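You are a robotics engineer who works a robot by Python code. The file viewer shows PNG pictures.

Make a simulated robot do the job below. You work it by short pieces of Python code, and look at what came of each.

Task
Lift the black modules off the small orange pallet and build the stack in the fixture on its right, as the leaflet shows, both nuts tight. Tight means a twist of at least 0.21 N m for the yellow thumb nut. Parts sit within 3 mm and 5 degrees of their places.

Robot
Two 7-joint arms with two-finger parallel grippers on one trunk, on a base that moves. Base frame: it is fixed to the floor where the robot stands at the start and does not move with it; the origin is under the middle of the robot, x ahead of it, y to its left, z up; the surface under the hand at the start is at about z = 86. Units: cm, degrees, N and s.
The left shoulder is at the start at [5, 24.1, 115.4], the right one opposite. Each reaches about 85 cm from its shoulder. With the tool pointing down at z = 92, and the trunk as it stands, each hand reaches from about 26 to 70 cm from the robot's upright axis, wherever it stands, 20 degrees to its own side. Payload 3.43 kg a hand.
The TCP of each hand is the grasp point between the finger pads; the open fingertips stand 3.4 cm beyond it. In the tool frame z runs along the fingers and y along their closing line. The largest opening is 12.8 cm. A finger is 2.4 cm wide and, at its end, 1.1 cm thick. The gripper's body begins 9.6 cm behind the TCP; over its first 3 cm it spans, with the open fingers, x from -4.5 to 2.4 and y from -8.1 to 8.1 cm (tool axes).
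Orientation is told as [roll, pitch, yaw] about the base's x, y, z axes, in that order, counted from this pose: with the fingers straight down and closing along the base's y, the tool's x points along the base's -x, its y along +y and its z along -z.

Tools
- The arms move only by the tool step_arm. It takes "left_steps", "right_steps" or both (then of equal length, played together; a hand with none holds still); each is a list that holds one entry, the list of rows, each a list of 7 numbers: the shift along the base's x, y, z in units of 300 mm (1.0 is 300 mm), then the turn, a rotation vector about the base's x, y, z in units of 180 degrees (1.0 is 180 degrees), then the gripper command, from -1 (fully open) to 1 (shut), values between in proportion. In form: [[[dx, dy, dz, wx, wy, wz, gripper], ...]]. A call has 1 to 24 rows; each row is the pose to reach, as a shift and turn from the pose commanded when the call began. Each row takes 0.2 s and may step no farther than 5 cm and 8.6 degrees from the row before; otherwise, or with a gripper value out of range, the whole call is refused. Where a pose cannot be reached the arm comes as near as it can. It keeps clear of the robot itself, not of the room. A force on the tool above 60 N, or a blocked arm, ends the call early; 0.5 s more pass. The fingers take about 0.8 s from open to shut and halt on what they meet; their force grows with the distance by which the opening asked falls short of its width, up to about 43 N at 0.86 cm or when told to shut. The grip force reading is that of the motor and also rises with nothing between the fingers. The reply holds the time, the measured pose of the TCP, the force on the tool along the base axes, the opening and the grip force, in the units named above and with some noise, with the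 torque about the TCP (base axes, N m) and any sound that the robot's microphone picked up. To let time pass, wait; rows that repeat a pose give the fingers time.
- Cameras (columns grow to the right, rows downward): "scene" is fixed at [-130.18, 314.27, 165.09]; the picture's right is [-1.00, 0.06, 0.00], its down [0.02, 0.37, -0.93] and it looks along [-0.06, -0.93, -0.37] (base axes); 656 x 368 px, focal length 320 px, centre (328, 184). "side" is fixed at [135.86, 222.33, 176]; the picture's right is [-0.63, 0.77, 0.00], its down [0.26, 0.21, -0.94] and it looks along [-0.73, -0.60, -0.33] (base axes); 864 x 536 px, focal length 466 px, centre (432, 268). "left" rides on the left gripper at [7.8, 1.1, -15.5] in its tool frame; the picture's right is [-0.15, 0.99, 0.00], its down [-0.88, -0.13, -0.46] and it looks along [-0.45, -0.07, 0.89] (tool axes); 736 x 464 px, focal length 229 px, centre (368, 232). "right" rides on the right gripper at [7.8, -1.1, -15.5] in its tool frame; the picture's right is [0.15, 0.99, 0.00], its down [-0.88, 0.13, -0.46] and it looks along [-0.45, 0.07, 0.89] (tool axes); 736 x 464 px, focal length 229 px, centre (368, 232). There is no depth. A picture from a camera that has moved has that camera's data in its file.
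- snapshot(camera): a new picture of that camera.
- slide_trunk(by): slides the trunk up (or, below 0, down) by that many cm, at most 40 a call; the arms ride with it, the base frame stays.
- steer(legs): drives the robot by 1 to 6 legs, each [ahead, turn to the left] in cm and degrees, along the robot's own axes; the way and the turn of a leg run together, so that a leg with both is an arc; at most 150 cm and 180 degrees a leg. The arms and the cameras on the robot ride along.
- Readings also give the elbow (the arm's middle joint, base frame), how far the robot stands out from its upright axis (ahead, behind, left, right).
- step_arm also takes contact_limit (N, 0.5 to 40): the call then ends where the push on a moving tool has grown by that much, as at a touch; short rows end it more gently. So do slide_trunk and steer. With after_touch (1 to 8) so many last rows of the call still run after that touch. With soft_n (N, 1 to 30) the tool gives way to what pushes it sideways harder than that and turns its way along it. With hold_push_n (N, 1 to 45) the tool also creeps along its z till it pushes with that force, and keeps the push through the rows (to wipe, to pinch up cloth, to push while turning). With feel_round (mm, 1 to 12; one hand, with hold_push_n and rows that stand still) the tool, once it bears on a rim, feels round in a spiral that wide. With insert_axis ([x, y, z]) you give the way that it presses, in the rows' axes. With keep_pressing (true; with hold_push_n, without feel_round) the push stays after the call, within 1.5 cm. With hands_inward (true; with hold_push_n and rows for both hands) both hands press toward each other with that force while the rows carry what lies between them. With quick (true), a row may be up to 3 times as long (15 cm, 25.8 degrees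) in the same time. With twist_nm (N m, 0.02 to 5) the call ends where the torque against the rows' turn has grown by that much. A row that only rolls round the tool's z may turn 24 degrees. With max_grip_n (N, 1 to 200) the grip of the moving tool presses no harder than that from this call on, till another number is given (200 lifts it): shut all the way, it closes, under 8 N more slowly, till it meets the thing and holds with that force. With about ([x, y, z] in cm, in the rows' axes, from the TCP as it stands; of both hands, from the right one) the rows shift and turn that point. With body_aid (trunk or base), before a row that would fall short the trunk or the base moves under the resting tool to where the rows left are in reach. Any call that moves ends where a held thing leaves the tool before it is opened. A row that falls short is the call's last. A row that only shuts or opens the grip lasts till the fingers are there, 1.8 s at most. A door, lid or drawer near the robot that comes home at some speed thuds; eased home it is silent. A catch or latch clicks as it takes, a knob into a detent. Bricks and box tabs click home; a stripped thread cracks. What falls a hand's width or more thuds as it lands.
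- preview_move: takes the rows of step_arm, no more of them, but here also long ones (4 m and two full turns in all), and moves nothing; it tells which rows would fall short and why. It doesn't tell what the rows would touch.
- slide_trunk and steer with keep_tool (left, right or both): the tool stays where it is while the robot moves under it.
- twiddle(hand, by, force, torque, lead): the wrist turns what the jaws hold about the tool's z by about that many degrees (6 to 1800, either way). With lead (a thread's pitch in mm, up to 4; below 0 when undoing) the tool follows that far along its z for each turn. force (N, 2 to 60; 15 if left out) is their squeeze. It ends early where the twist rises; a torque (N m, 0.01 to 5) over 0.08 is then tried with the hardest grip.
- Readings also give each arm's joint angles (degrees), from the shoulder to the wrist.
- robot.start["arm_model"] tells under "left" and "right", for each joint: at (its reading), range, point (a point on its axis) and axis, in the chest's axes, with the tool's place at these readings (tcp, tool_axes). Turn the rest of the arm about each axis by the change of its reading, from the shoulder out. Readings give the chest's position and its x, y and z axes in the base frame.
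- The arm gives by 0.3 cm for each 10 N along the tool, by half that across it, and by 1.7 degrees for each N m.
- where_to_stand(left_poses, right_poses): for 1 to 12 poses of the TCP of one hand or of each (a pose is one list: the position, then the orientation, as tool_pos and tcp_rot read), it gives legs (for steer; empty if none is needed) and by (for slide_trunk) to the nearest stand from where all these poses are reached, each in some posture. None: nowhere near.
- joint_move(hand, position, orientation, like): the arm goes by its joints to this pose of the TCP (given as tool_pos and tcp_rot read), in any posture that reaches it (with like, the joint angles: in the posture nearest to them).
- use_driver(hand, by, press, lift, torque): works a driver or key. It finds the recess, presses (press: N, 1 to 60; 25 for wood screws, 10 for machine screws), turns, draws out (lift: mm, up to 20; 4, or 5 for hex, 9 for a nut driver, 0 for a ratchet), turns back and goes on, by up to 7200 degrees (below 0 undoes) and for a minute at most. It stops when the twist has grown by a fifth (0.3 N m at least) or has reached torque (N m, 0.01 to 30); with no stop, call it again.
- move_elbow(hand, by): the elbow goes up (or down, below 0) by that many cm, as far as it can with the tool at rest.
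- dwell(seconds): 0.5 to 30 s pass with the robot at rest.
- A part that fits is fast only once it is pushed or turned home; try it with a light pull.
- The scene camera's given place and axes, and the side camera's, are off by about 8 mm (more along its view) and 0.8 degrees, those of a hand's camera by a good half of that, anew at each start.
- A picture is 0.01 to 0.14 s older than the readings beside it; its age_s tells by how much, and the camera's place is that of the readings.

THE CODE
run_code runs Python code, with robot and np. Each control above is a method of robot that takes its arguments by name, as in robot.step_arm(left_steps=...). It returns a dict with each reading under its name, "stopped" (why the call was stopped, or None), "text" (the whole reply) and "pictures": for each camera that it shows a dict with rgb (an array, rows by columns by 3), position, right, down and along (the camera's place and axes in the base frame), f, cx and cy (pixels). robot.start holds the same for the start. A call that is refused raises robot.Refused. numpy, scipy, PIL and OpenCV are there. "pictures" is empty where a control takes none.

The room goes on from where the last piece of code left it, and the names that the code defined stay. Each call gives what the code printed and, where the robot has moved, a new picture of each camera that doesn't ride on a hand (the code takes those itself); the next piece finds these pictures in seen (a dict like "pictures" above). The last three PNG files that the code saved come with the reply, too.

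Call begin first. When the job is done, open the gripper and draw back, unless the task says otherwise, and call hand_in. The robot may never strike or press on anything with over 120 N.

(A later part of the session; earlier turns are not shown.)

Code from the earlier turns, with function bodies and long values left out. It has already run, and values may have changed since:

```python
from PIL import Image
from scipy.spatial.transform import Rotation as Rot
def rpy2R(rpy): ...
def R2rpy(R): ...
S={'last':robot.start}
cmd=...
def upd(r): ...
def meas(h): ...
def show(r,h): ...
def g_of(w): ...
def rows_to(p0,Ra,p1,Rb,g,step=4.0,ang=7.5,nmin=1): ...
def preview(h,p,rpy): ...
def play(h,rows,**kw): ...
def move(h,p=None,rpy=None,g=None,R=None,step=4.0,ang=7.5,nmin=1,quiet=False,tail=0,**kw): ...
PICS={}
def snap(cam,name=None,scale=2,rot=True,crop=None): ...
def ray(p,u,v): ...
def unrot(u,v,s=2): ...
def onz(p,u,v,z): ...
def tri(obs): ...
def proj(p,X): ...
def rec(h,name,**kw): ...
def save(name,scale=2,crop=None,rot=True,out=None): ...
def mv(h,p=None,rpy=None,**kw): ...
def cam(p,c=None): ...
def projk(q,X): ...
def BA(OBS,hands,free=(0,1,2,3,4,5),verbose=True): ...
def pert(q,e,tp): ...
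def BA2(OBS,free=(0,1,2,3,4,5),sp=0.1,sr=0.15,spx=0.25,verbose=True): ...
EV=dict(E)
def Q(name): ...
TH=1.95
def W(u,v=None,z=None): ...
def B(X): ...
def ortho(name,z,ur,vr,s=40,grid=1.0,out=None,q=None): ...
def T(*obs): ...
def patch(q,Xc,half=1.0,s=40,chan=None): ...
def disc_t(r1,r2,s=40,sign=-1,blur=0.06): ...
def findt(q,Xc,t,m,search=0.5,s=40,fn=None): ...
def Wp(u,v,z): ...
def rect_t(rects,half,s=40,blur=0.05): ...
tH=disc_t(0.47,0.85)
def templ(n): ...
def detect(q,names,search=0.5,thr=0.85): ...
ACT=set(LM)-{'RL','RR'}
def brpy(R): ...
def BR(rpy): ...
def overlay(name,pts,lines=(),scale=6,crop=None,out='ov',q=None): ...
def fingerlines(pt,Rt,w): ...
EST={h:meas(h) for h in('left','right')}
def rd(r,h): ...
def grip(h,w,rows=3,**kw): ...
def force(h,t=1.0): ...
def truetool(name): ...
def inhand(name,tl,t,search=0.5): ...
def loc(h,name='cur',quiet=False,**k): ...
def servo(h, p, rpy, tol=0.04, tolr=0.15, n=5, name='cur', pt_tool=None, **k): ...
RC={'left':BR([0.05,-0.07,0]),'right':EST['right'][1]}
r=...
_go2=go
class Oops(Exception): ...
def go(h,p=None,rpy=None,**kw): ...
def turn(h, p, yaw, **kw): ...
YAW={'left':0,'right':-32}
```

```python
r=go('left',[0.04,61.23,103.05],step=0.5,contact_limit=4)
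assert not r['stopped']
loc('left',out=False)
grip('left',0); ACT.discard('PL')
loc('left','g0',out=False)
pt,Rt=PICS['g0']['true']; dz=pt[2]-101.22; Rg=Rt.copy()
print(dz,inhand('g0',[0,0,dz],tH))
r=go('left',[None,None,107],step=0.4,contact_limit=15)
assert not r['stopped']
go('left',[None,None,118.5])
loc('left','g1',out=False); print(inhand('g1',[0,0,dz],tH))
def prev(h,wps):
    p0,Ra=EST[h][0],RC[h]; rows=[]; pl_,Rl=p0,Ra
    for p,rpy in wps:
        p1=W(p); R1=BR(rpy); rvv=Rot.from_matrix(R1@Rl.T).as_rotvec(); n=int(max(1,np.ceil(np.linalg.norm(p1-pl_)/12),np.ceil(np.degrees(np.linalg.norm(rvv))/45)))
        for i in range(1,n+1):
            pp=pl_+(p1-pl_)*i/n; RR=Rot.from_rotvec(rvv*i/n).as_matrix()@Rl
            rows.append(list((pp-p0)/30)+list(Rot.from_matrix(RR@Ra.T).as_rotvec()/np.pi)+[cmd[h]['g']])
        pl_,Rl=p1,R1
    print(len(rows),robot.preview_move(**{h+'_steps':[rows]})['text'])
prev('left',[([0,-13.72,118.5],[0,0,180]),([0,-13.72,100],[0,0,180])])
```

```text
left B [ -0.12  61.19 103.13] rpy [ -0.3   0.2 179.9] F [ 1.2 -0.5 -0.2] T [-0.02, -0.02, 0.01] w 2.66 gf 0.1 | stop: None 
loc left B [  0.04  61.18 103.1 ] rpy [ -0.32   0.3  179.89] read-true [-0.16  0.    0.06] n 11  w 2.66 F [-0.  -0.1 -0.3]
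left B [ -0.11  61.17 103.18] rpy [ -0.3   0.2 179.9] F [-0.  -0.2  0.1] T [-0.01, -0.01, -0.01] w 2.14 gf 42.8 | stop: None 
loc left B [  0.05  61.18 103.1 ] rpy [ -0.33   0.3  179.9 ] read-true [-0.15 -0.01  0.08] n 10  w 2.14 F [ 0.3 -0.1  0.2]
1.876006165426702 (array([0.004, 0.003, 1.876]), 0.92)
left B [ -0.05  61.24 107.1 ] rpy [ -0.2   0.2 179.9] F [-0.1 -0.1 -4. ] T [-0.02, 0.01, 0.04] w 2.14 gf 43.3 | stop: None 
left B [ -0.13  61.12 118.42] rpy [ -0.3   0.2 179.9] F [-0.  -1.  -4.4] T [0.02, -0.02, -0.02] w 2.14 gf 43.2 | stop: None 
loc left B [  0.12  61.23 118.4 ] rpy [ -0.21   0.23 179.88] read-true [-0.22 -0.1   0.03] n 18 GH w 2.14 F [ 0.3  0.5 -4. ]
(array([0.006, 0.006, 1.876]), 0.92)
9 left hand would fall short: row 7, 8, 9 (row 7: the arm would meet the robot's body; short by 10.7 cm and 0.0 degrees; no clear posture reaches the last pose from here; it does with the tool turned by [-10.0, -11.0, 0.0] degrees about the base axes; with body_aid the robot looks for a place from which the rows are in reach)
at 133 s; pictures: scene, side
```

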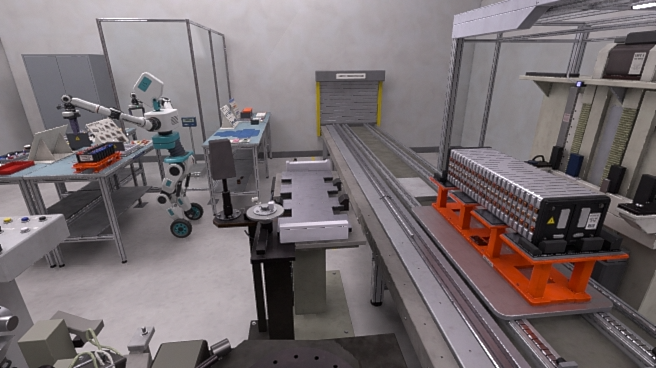

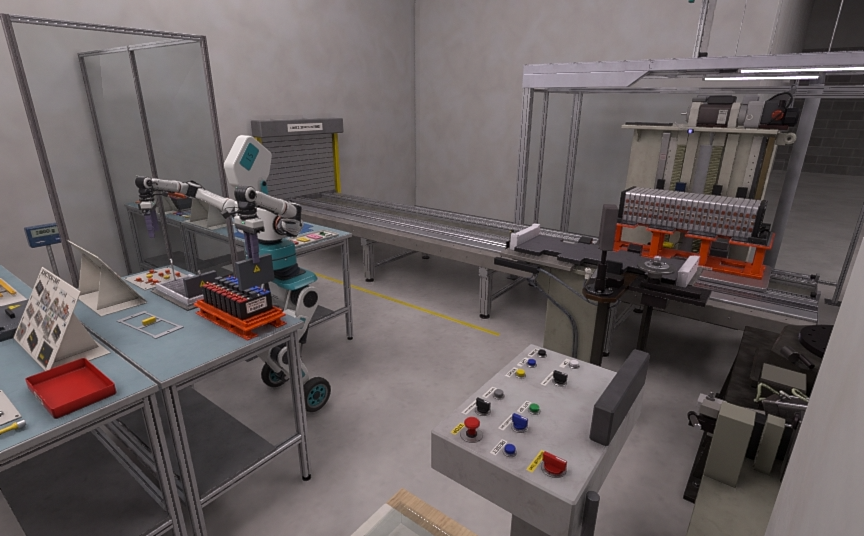

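```python
def pose(b,yaw): return list(W(b))+[0,0,((yaw+TH+180)%360)-180]
P=[pose([0,-13.72,117],180),pose([0,-13.72,100],180),pose([0,-10.9,100],90),pose([0,-10.9,115],90),pose([0,57.4,103],90),pose([0,57.4,115],90),pose([0,57.4,103],270),pose([0,30.8,103],270),pose([0,30.8,115],270)]
r=robot.where_to_stand(left_poses=P); print(r['text'])
r=robot.where_to_stand(left_poses=P[:4]); print(r['text'])
print(S['last']['text'])
```

```text
legs: [[0.0, -26.6], [16.77, 0.0], [0.0, 26.6]]
by: 0.0
legs: [[0.0, -45.0], [21.21, 0.0], [0.0, 45.0]]
by: 0.0
time_s: 133.3
left_tool_pos: [45.64, 57.36, 118.43]
left_tcp_rot: [-0.2, 0.2, -178.2]
left_wrist_force: [-0.5, -0.3, -3.9]
left_mean force: [0.26, 0.48, -4.05]
left_ft_torque: [-0.01, 0.02, 0.0]
left_grip_width: 2.14
left_grip_force: 43.3
left_joint angles: [132.6, 53.0, -114.2, 40.2, -82.8, 115.5, -14.8]
left_elbow: [20.38, 47.85, 128.62]
right_tool_pos: [45.83, -39.95, 112.07]
right_tcp_rot: [0.0, -0.1, -30.1]
right_wrist_force: [0.0, -0.1, -0.4]
right_mean force: [0.1, 0.14, -0.02]
right_ft_torque: [0.03, -0.02, -0.03]
right_grip_width: 12.79
right_grip_force: 0.1
right_joint angles: [131.9, 58.8, -113.2, 84.1, -70.7, 105.4, -126.5]
right_elbow: [18.86, -49.45, 127.08]
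trunk travel left (down, up): [-33.0, 7.1]
robot x, y, heading: [0.01, 0.14, 0.3]
stands out: [55.7, 28.0, 64.0, 56.2]
chest position: [0.08, 0.05, 115.85]
chest axes: [[1.0, 0.0, -0.0003], [0.0, 1.0, -0.0005], [0.0003, 0.0005, 1.0]]
at 133 s; pictures: scene, side
```

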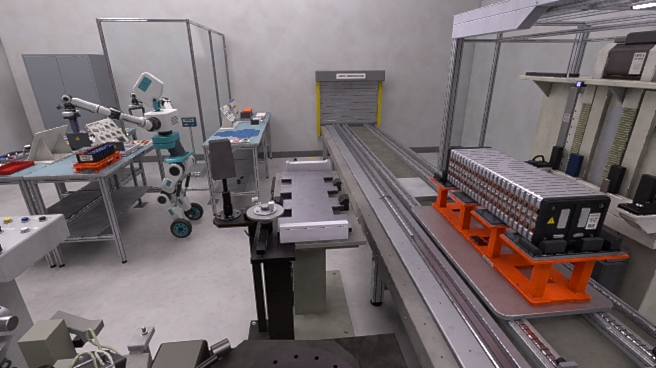

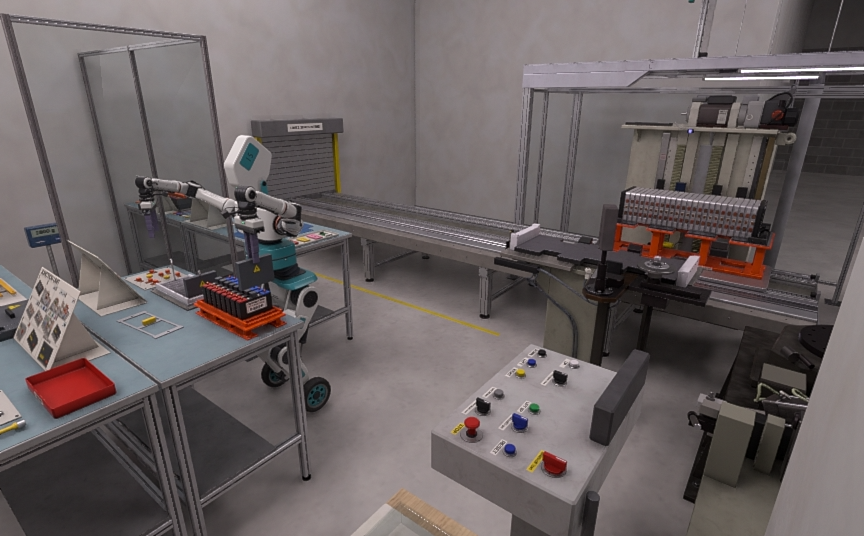

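```python
print('wheel',onz(Q('l5'),*unrot(552,610),10),onz(Q('l5'),*unrot(520,662),10),onz(Q('l4'),*unrot(800,480),10))
print('waist',onz(Q('l5'),*unrot(319,560),80),onz(Q('l5'),*unrot(319,560),90),onz(Q('l5'),*unrot(300,700),80))
print('table edge',onz(Q('l5'),*unrot(553,700),85.3))
# glass post right of the leaflet: intersect the two sight planes
def plane(q,a,b):
    o,d1=ray(q,*unrot(*a)); _,d2=ray(q,*unrot(*b)); n=np.cross(d1,d2); return n,n@o
q1=dict(PICS['lf1']); n1,c1=plane(q1,(1010,830),(1125,400)); n2,c2=plane(Q('r7'),(1065,650),(1440,100))
print('post',np.linalg.solve(np.array([n1,n2,[0,0,1]]),[c1,c2,100]))
sd=robot.start['pictures']['side']
print(onz(sd,303,478,0),onz(sd,315,410,0),onz(sd,270,388,0))
im=Image.fromarray(seen['side']['rgb']).crop((100,120,400,500)).resize((900,1140),Image.LANCZOS); im.save('a.png')
im=Image.fromarray(seen['scene']['rgb']).crop((40,50,260,280)).resize((1100,1150),Image.LANCZOS); im.save('b.png')
```

```text
wheel [ 4.85293351 19.92720926 10.        ] [-2.13241444  9.03980973 10.        ] [-2.70196448 22.22221425 10.        ]
waist [ 5.93441043 12.02847916 80.        ] [14.71068916  7.78340018 90.        ] [ 7.76188613 -1.31094381 80.        ]
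table edge [32.30342209 -5.06671745 85.3       ]
post [ 79.86815792 -68.56009502 100.        ]
[33.52341172 55.67359537  0.        ] [-4.496324   15.60787385  0.        ] [ -0.38368576 -26.32849469   0.        ]
at 133 s; pictures: a.png, b.png
```

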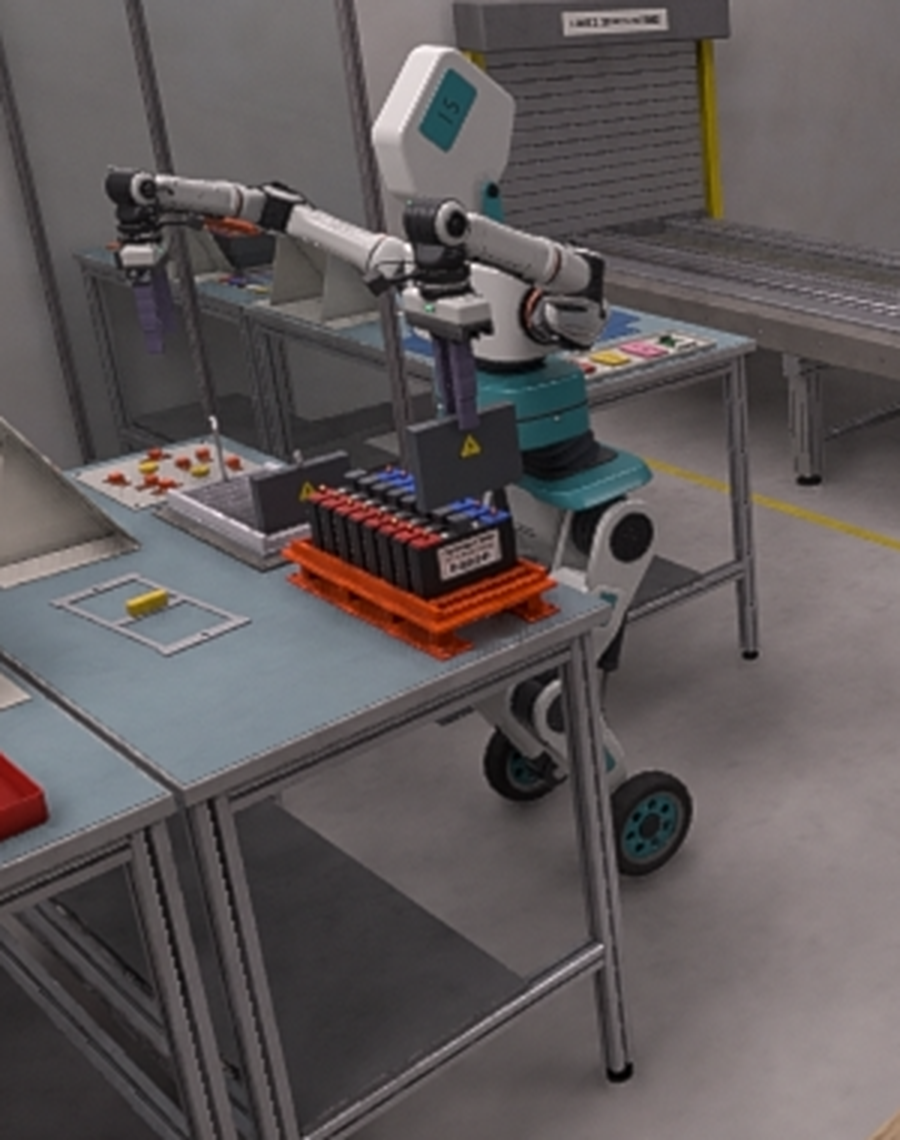

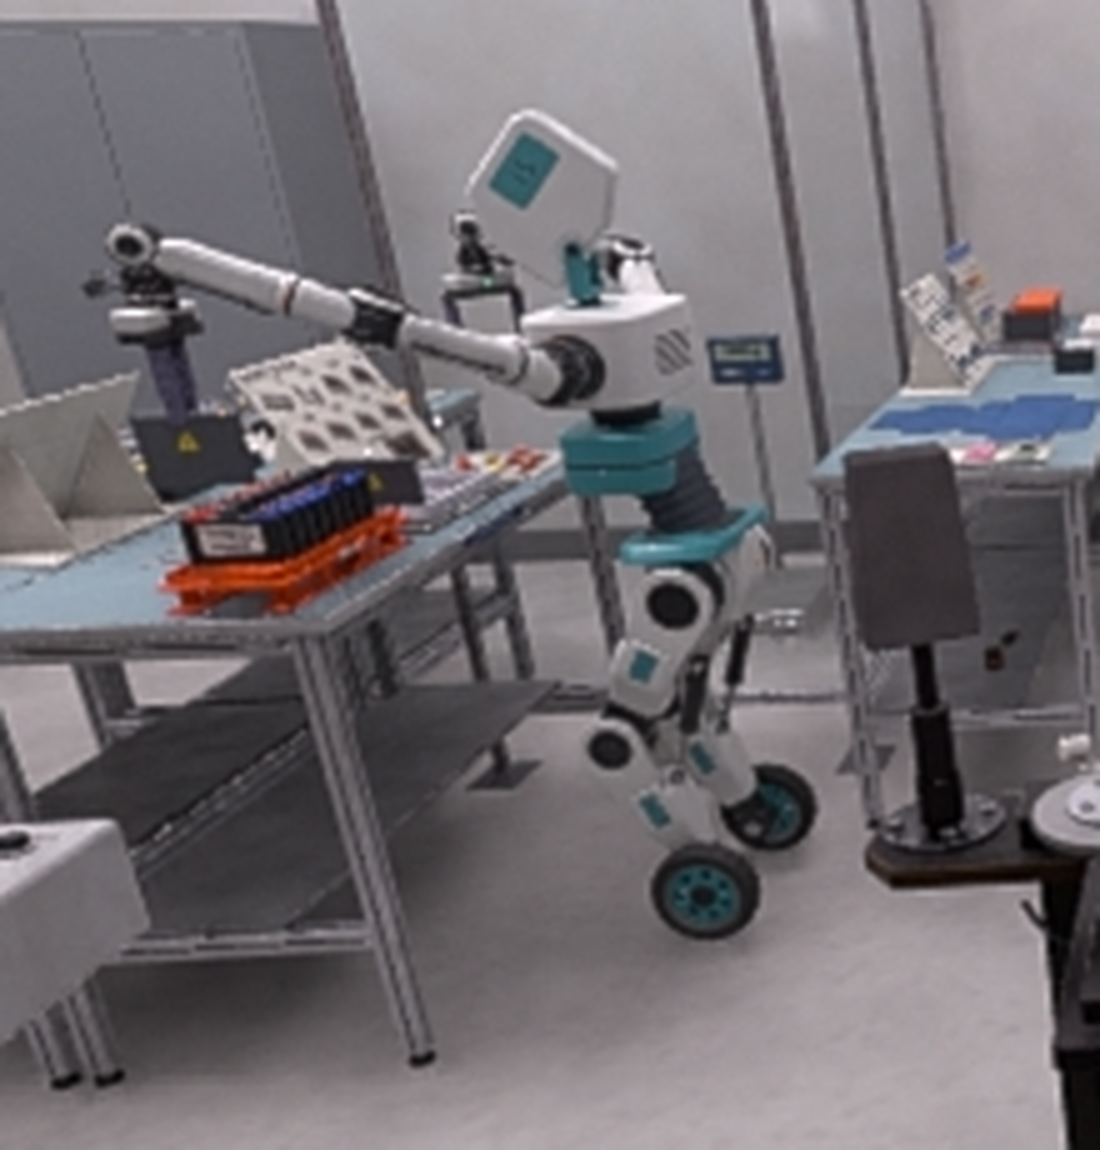

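```python
EST['right']=meas('right'); RC['right']=meas('right')[1]
go('right',B([34,-27,114]),[0,0,-60]); YAW['right']=-60
print(S['last']['right_elbow'],S['last']['stands out'])
go('left',[0,32,118.5],[0,0,180])
r=upd(robot.steer(legs=[[0,-22]])); print(r['text'])
```

```text
right B [-14.54 -22.77 113.8 ] rpy [  0.1   0.  -60. ] F [ 0.4 -0.1 -0.4] T [0.0, 0.02, 0.0] w 12.79 gf 0.0 | stop: None 
[16.54, -50.04, 129.34] [55.7, 28.0, 63.9, 56.5]
left B [ -0.04  31.92 118.58] rpy [ -0.3   0.2 179.9] F [-0.4  0.5 -2.8] T [0.01, 0.03, -0.02] w 2.14 gf 43.1 | stop: None 
time_s: 139.1
left_tool_pos: [53.92, 8.31, 118.71]
left_tcp_rot: [-0.1, 0.2, 159.5]
left_wrist_force: [-0.3, 0.4, -4.6]
left_ft_torque: [-0.03, -0.01, 0.01]
left_grip_width: 2.14
left_grip_force: 43.1
left_joint angles: [136.3, 41.7, -112.1, 79.6, -59.1, 106.2, 37.5]
left_elbow: [37.23, 31.82, 132.74]
right_tool_pos: [21.37, -37.73, 113.86]
right_tcp_rot: [-0.1, 0.1, -80.2]
right_wrist_force: [0.7, -0.1, 0.2]
right_ft_torque: [-0.03, 0.02, 0.02]
right_grip_width: 12.79
right_grip_force: 0.0
right_joint angles: [143.7, 58.8, -110.7, 114.6, -54.8, 102.9, -67.2]
right_elbow: [-4.02, -51.84, 129.78]
trunk travel left (down, up): [-32.9, 7.2]
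robot x, y, heading: [-0.37, 0.18, -22.4]
stands out: [56.6, 28.0, 50.5, 56.4]
chest position: [0.04, 0.05, 115.74]
chest axes: [[0.9248, -0.3806, -0.0003], [0.3806, 0.9248, -0.0006], [0.0005, 0.0005, 1.0]]
at 139 s; pictures: scene, side
```

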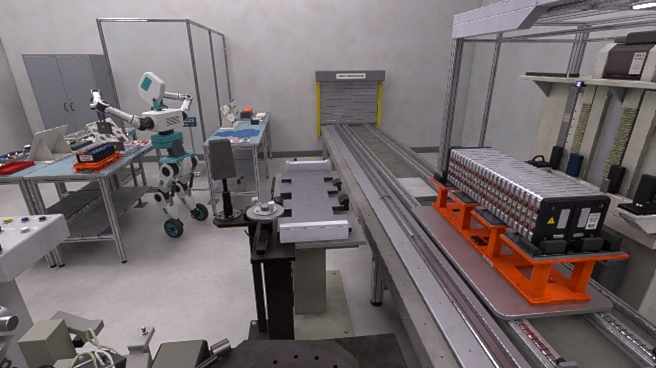

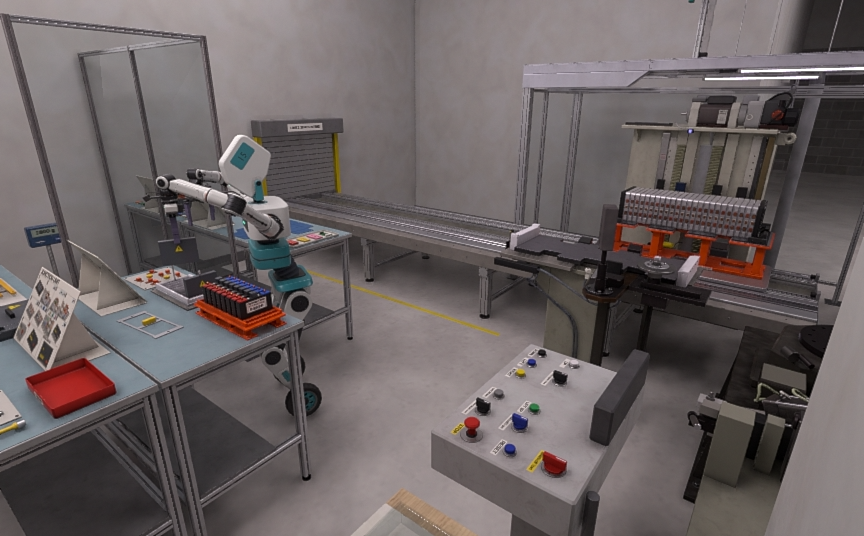

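```python
for h in('left','right'): EST[h]=meas(h); RC[h]=meas(h)[1]
YAW['right']=-82
loc('left','cur'); print(EV['cur'].round(2))
print(inhand('cur',[0,0,dz],tH))
prev('left',[([0,-13.72,118.5],[0,0,180]),([0,-13.72,100],[0,0,180])])
```

```text
loc left B [  6.39  11.7  118.7 ] rpy [ -0.24   0.21 157.47] read-true [-0.03  0.01 -0.05] n 21 ABCEFH w 2.14 F [-0.1  0.1 -3.7]
[-0.04 -0.12  0.06 -0.01  0.01  0.05]
(array([-0.015, -0.007,  1.876]), 0.82)
5 every row is in reach
at 140 s; pictures: scene, side, cur.png
```

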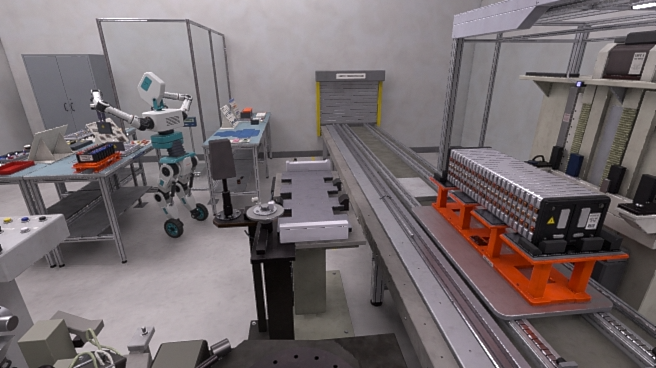

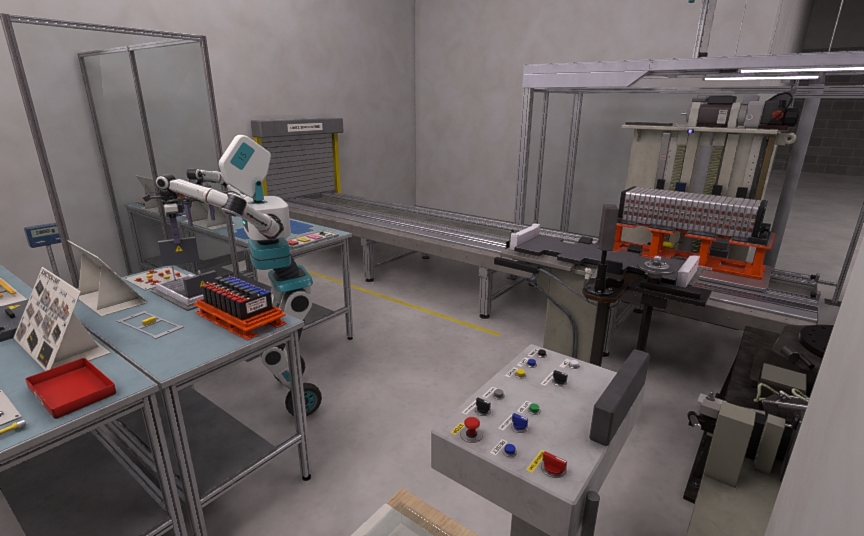

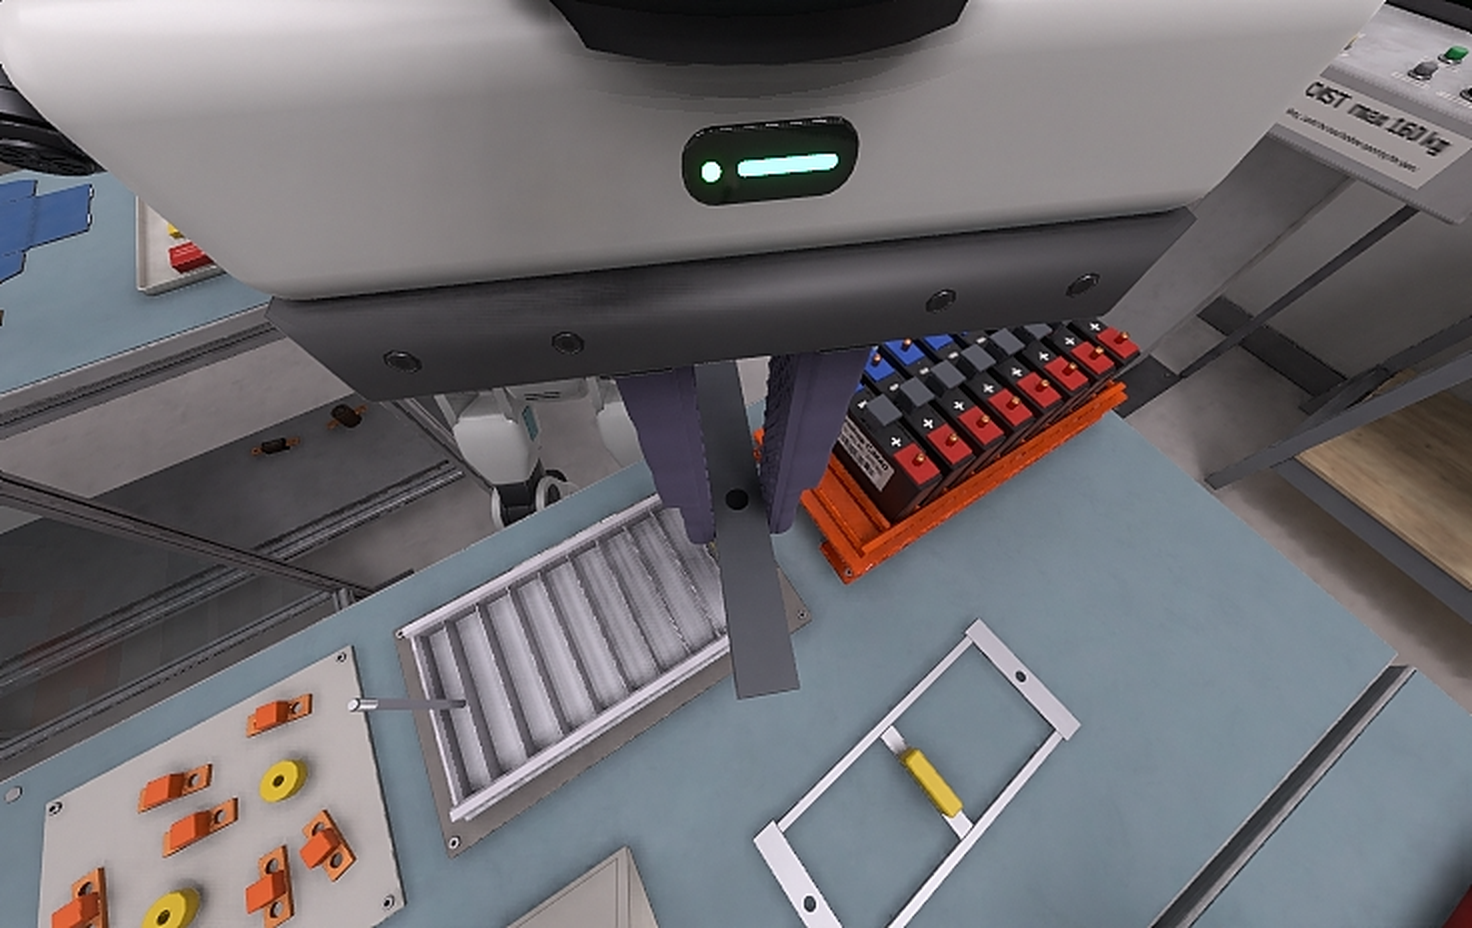

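```python
ori=[0,0.25,180]
hb=np.array([0,0,1.876])+BR(ori).T@np.array([0,0,-11.2]); print(hb)
go('left',[0,-13.72,117.5],ori)
servo('left',[0.0,-13.71,102.0],ori,pt_tool=hb,tolr=0.45)
b=B(EST['left'][0])
r=go('left',[None,None,111.5],step=0.25,contact_limit=3)
loc('left',out=False)
if not r['stopped']:
  for z in [108,105,102.5]:
    r=go('left',[0.0,-13.71,z],step=0.4,contact_limit=4)
    loc('left',out=False)
    if r['stopped']: break
if not r['stopped']:
    r=go('left',[0.0,-13.71,99.0],step=0.25,contact_limit=6)
loc('left',scale=3,crop=(180,40,560,300))
```

```text
[-0.04886906  0.         13.07589338]
left B [ -0.09 -13.68 117.65] rpy [ -0.2   0.4 180. ] F [-0.7 -0.1 -4. ] T [-0.02, -0.01, 0.01] w 2.14 gf 43.0 | stop: None 
  servo 0 err [-0.18 -0.13  2.64] ang [ 0.29 -0.25 -0.06]
  servo 1 err [ 0.07  0.13 -0.07] ang [ 0.28 -0.25 -0.09]
  servo 2 err [ 0.11  0.11 -0.11] ang [ 0.28 -0.27 -0.09]
  servo 3 err [ 0.1   0.11 -0.11] ang [ 0.28 -0.26 -0.1 ]
  servo 4 err [0.07 0.09 0.02] ang [ 0.29 -0.26 -0.1 ]
  servo 5 err [ 0.03 -0.02  0.06] ang [ 0.29 -0.26 -0.09]
left B [  0.2  -13.69 111.48] rpy [ -0.3   0.5 179.9] F [ 0.2 -0.2 -4.1] T [0.02, 0.01, -0.01] w 2.14 gf 42.7 | stop: None 
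loc left B [  0.01 -13.83 111.44] rpy [ -0.27   0.45 179.92] read-true [0.2  0.15 0.06] n 13 ABCDFH w 2.14 F [-0.4  0.  -4. ]
left B [  0.26 -13.54 108.17] rpy [ -0.2   0.4 180. ] F [-0.3  0.4 -4.3] T [0.01, -0.01, 0.0] w 2.14 gf 42.6 | stop: None 
loc left B [  0.   -13.62 108.06] rpy [ -0.24   0.46 179.91] read-true [0.24 0.07 0.12] n 9 ABCDFH w 2.14 F [-0.1  0.  -3.8]
left B [  0.07 -13.6  104.95] rpy [ -0.3   0.5 180. ] F [ 0.5 -0.3 -4.3] T [-0.03, -0.02, 0.01] w 2.14 gf 42.3 | stop: None 
loc left B [ -0.05 -13.76 104.97] rpy [ -0.25   0.47 179.91] read-true [0.11 0.16 0.  ] n 8 ABCDFH w 2.14 F [-0.2  0.3 -3.8]
left B [  0.15 -13.59 102.63] rpy [ -0.3   0.4 180. ] F [-0.6 -0.3 -3.4] T [0.01, 0.13, -0.03] w 2.14 gf 42.8 | stop: None 
loc left B [  0.07 -13.62 102.48] rpy [ -0.24   0.42 179.89] read-true [0.08 0.04 0.17] n 8 ABCDFH w 2.14 F [ 0.1 -0.1 -4. ]
left B [  0.16 -13.58 100.42] rpy [  -0.2    0.3 -180. ] F [ 0.4 -0.9 -1.8] T [0.0, 0.08, 0.03] w 2.14 gf 42.9 | stop: stopped in row 11 (left hand): the force on the tool changed by as much as was asked; the commanded pose now lies on the row's line, as far along as the tool got ["stopped in row 11 (left hand): the force on the tool changed by as much as was asked; the commanded pose now lies on the row's line, as far along as the tool got"]
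loc left B [  0.02 -13.69 100.31] rpy [ -0.2    0.26 179.94] read-true [0.15 0.11 0.11] n 7 ABCDFH w 2.14 F [-0.2 -0.7 -2.5]
at 163 s; pictures: scene, side, cur.png
```

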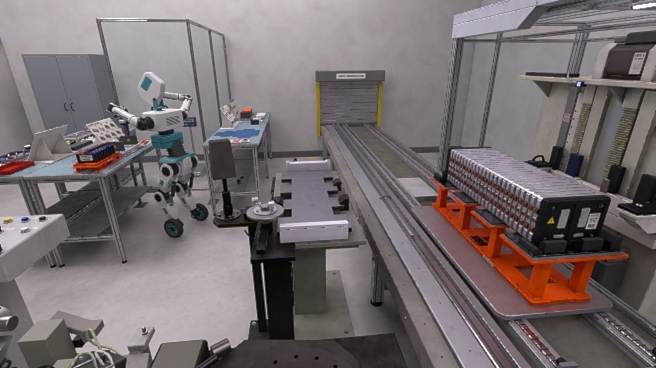

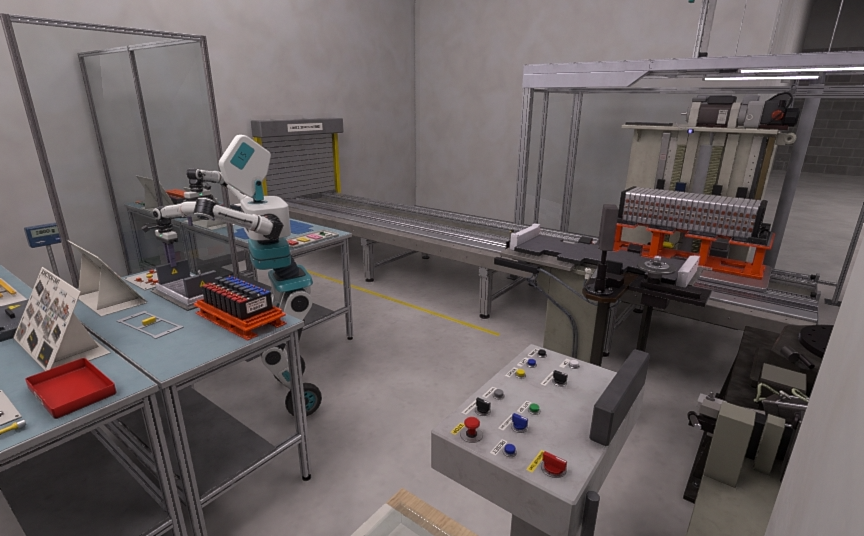

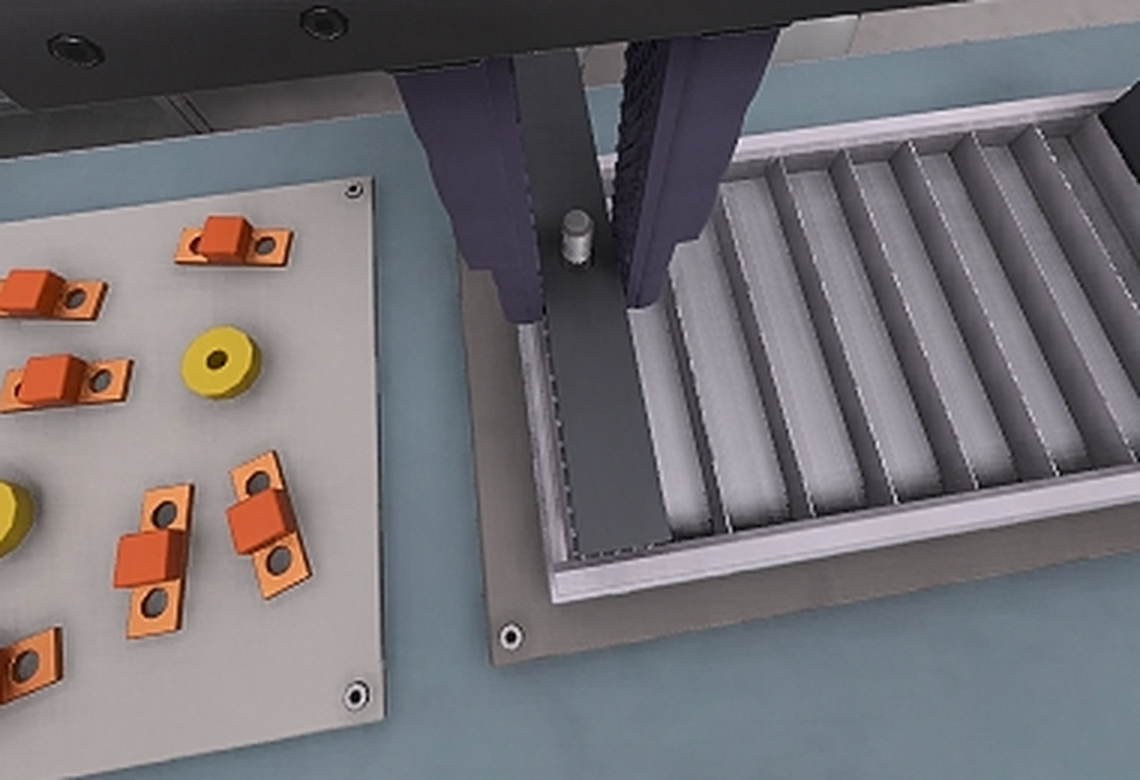

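```python
go('left',[None,None,100.15],step=0.1); force('left')
grip('left',2.9)
go('left',[None,None,109],step=1.5)
loc('left','e2',scale=2)
YAW['left']=180
turn('left',[0,30.78,109],90,w=3.8)
servo('left',[0.02,30.78,106.0],[0,0,90],tolr=0.5,tol=0.1,n=2)
r=go('left',[0.02,30.78,102.9],step=0.5,contact_limit=4)
loc('left',scale=3,crop=(180,40,560,300))
print(S['last']['left_joint angles'])
```

```text
left B [  0.17 -13.58 100.42] rpy [  -0.2    0.2 -179.9] F [ 1.  -0.2 -0.1] T [-0.05, 0.13, 0.04] w 2.14 gf 43.6 | stop: None 
left dwell B [  0.17 -13.58 100.42] rpy [  -0.2    0.2 -179.9] F [ 0.4 -0.3 -0.2] T [-0.04, 0.11, 0.01] w 2.14 gf 43.3
left B [  0.16 -13.59 100.42] rpy [  -0.2    0.3 -180. ] F [ 0.2 -0.1 -0.4] T [0.01, -0.01, 0.0] w 2.94 gf 0.1 | stop: None 
left B [  0.05 -13.64 109.17] rpy [  -0.2    0.3 -180. ] F [ 0.1  0.6 -0.7] T [0.02, 0.01, 0.0] w 2.94 gf 0.0 | stop: None 
loc left B [ -0.   -13.75 109.06] rpy [ -0.2    0.3  179.96] read-true [0.05 0.11 0.07] n 10 ABCDFH w 2.94 F [-0.4 -0.3 -0.6]
left B [  0.31  31.16 109.15] rpy [ 0.   0.4 90.1] F [ 1.3 -0.3 -0.2] T [-0.01, 0.0, -0.01] w 3.75 gf 0.2 | stop: None 
  servo 0 err [0.26 0.25 3.21] ang [-0.06 -0.19 -0.05]
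  servo 1 err [-0.1   0.   -0.05] ang [-0.06 -0.15  0.  ]
left B [  0.02  30.86 102.85] rpy [-0.1  0.  89.9] F [ 0.6  1.4 -0.1] T [-0.01, 0.01, -0.02] w 3.75 gf 0.1 | stop: None 
loc left B [  0.02  30.82 102.85] rpy [-0.14  0.13 90.  ] read-true [0.   0.04 0.  ] n 6 GH w 3.75 F [0.3 0.1 0.1]
[133.7, 89.4, -113.1, 117.3, -79.9, 107.9, -36.2]
at 177 s; pictures: scene, side, e2.png, cur.png
```

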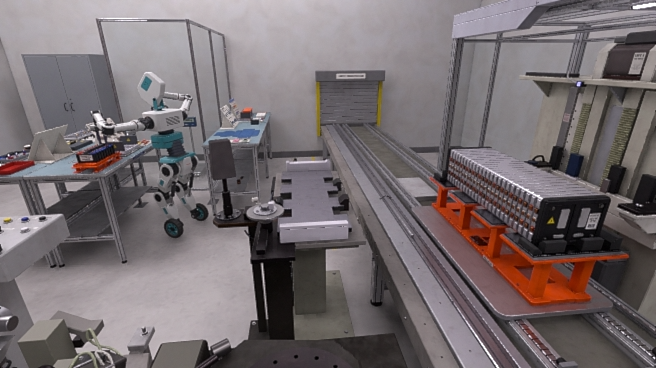

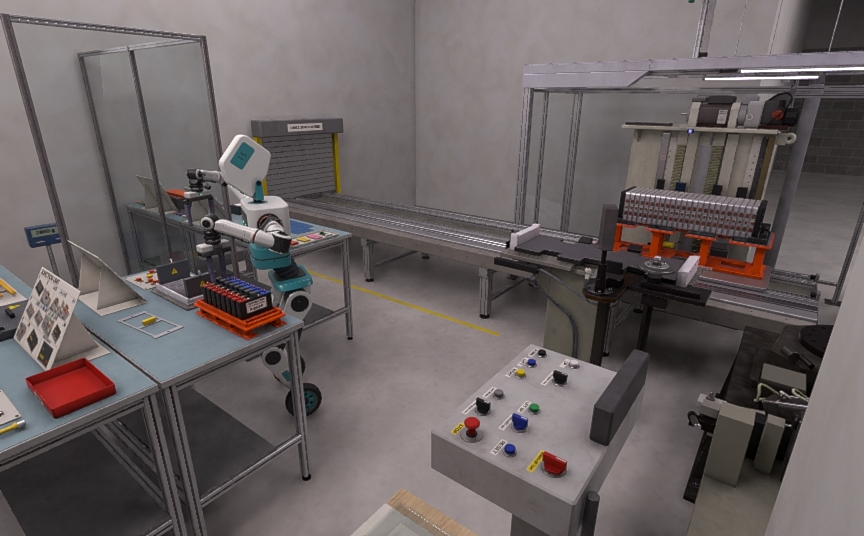

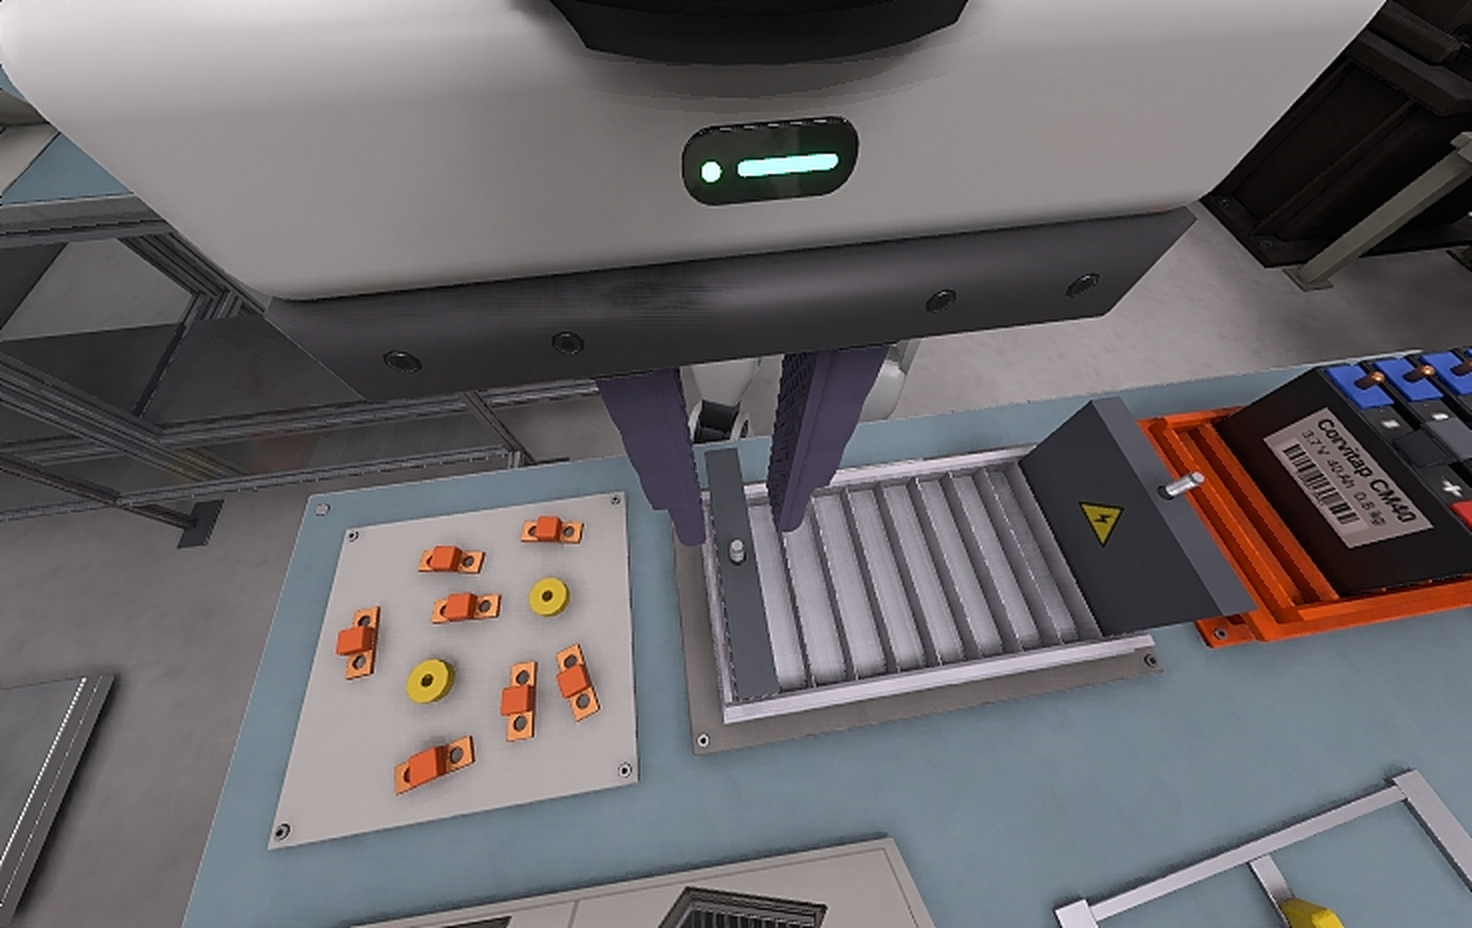

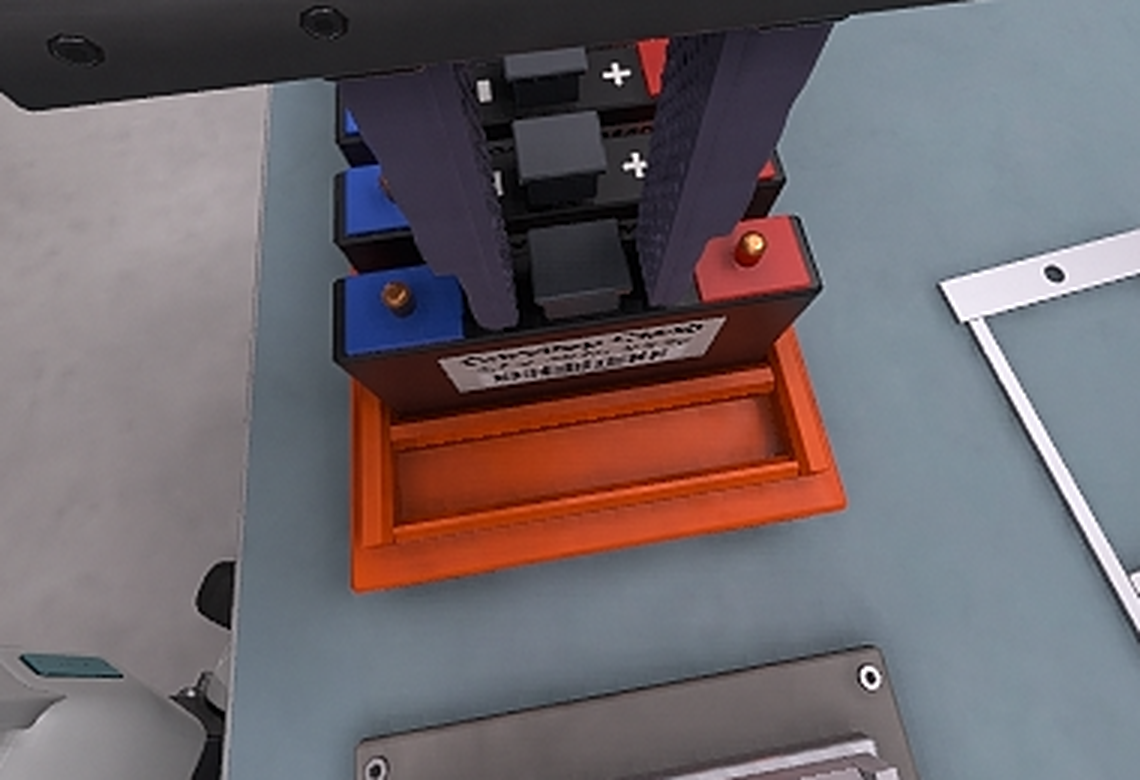

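```python
grip('left',0); ACT-={'P8','M8'}
loc('left','g0',out=False)
r=go('left',[None,None,103.7],step=0.2,contact_limit=20); force('left')
r=go('left',[None,None,107],step=0.5,contact_limit=15)
loc('left','g1',scale=4,crop=(220,70,520,300))
a=PICS['g0']['rgb'][150:240,270:470]; b=PICS['g1']['rgb'][150:240,270:470]
Image.fromarray(np.vstack([b,a])).resize((1200,1080),Image.LANCZOS).rotate(180).save('a.png')
```

```text
left B [  0.02  30.86 102.85] rpy [-0.1  0.  90. ] F [0.1 0.  0.2] T [0.02, -0.02, -0.02] w 2.68 gf 42.9 | stop: None 
loc left B [  0.02  30.82 102.84] rpy [-0.14  0.13 90.  ] read-true [-0.    0.04  0.01] n 4 GH w 2.68 F [-0.2 -0.3 -0.1]
left B [ -0.05  30.78 103.38] rpy [ 0.  0. 90.] F [ 0.6 -0.2 -7.5] T [-0.01, 0.0, -0.02] w 2.68 gf 42.8 | stop: None 
left dwell B [ -0.04  30.77 103.38] rpy [-0.1  0.  89.9] F [ 0.3 -0.1 -7.8] T [0.0, 0.01, -0.04] w 2.68 gf 43.0
left B [  0.16  30.71 106.94] rpy [-0.1  0.  90. ] F [-0.1 -0.4 -7.5] T [0.03, -0.04, 0.0] w 2.68 gf 43.1 | stop: None 
loc left B [  0.08  30.71 106.9 ] rpy [-0.14  0.09 89.98] read-true [ 0.07 -0.01 -0.  ] n 5 GH w 2.68 F [-0.2  0.  -8. ]
at 184 s; pictures: scene, side, g1.png, a.png
```

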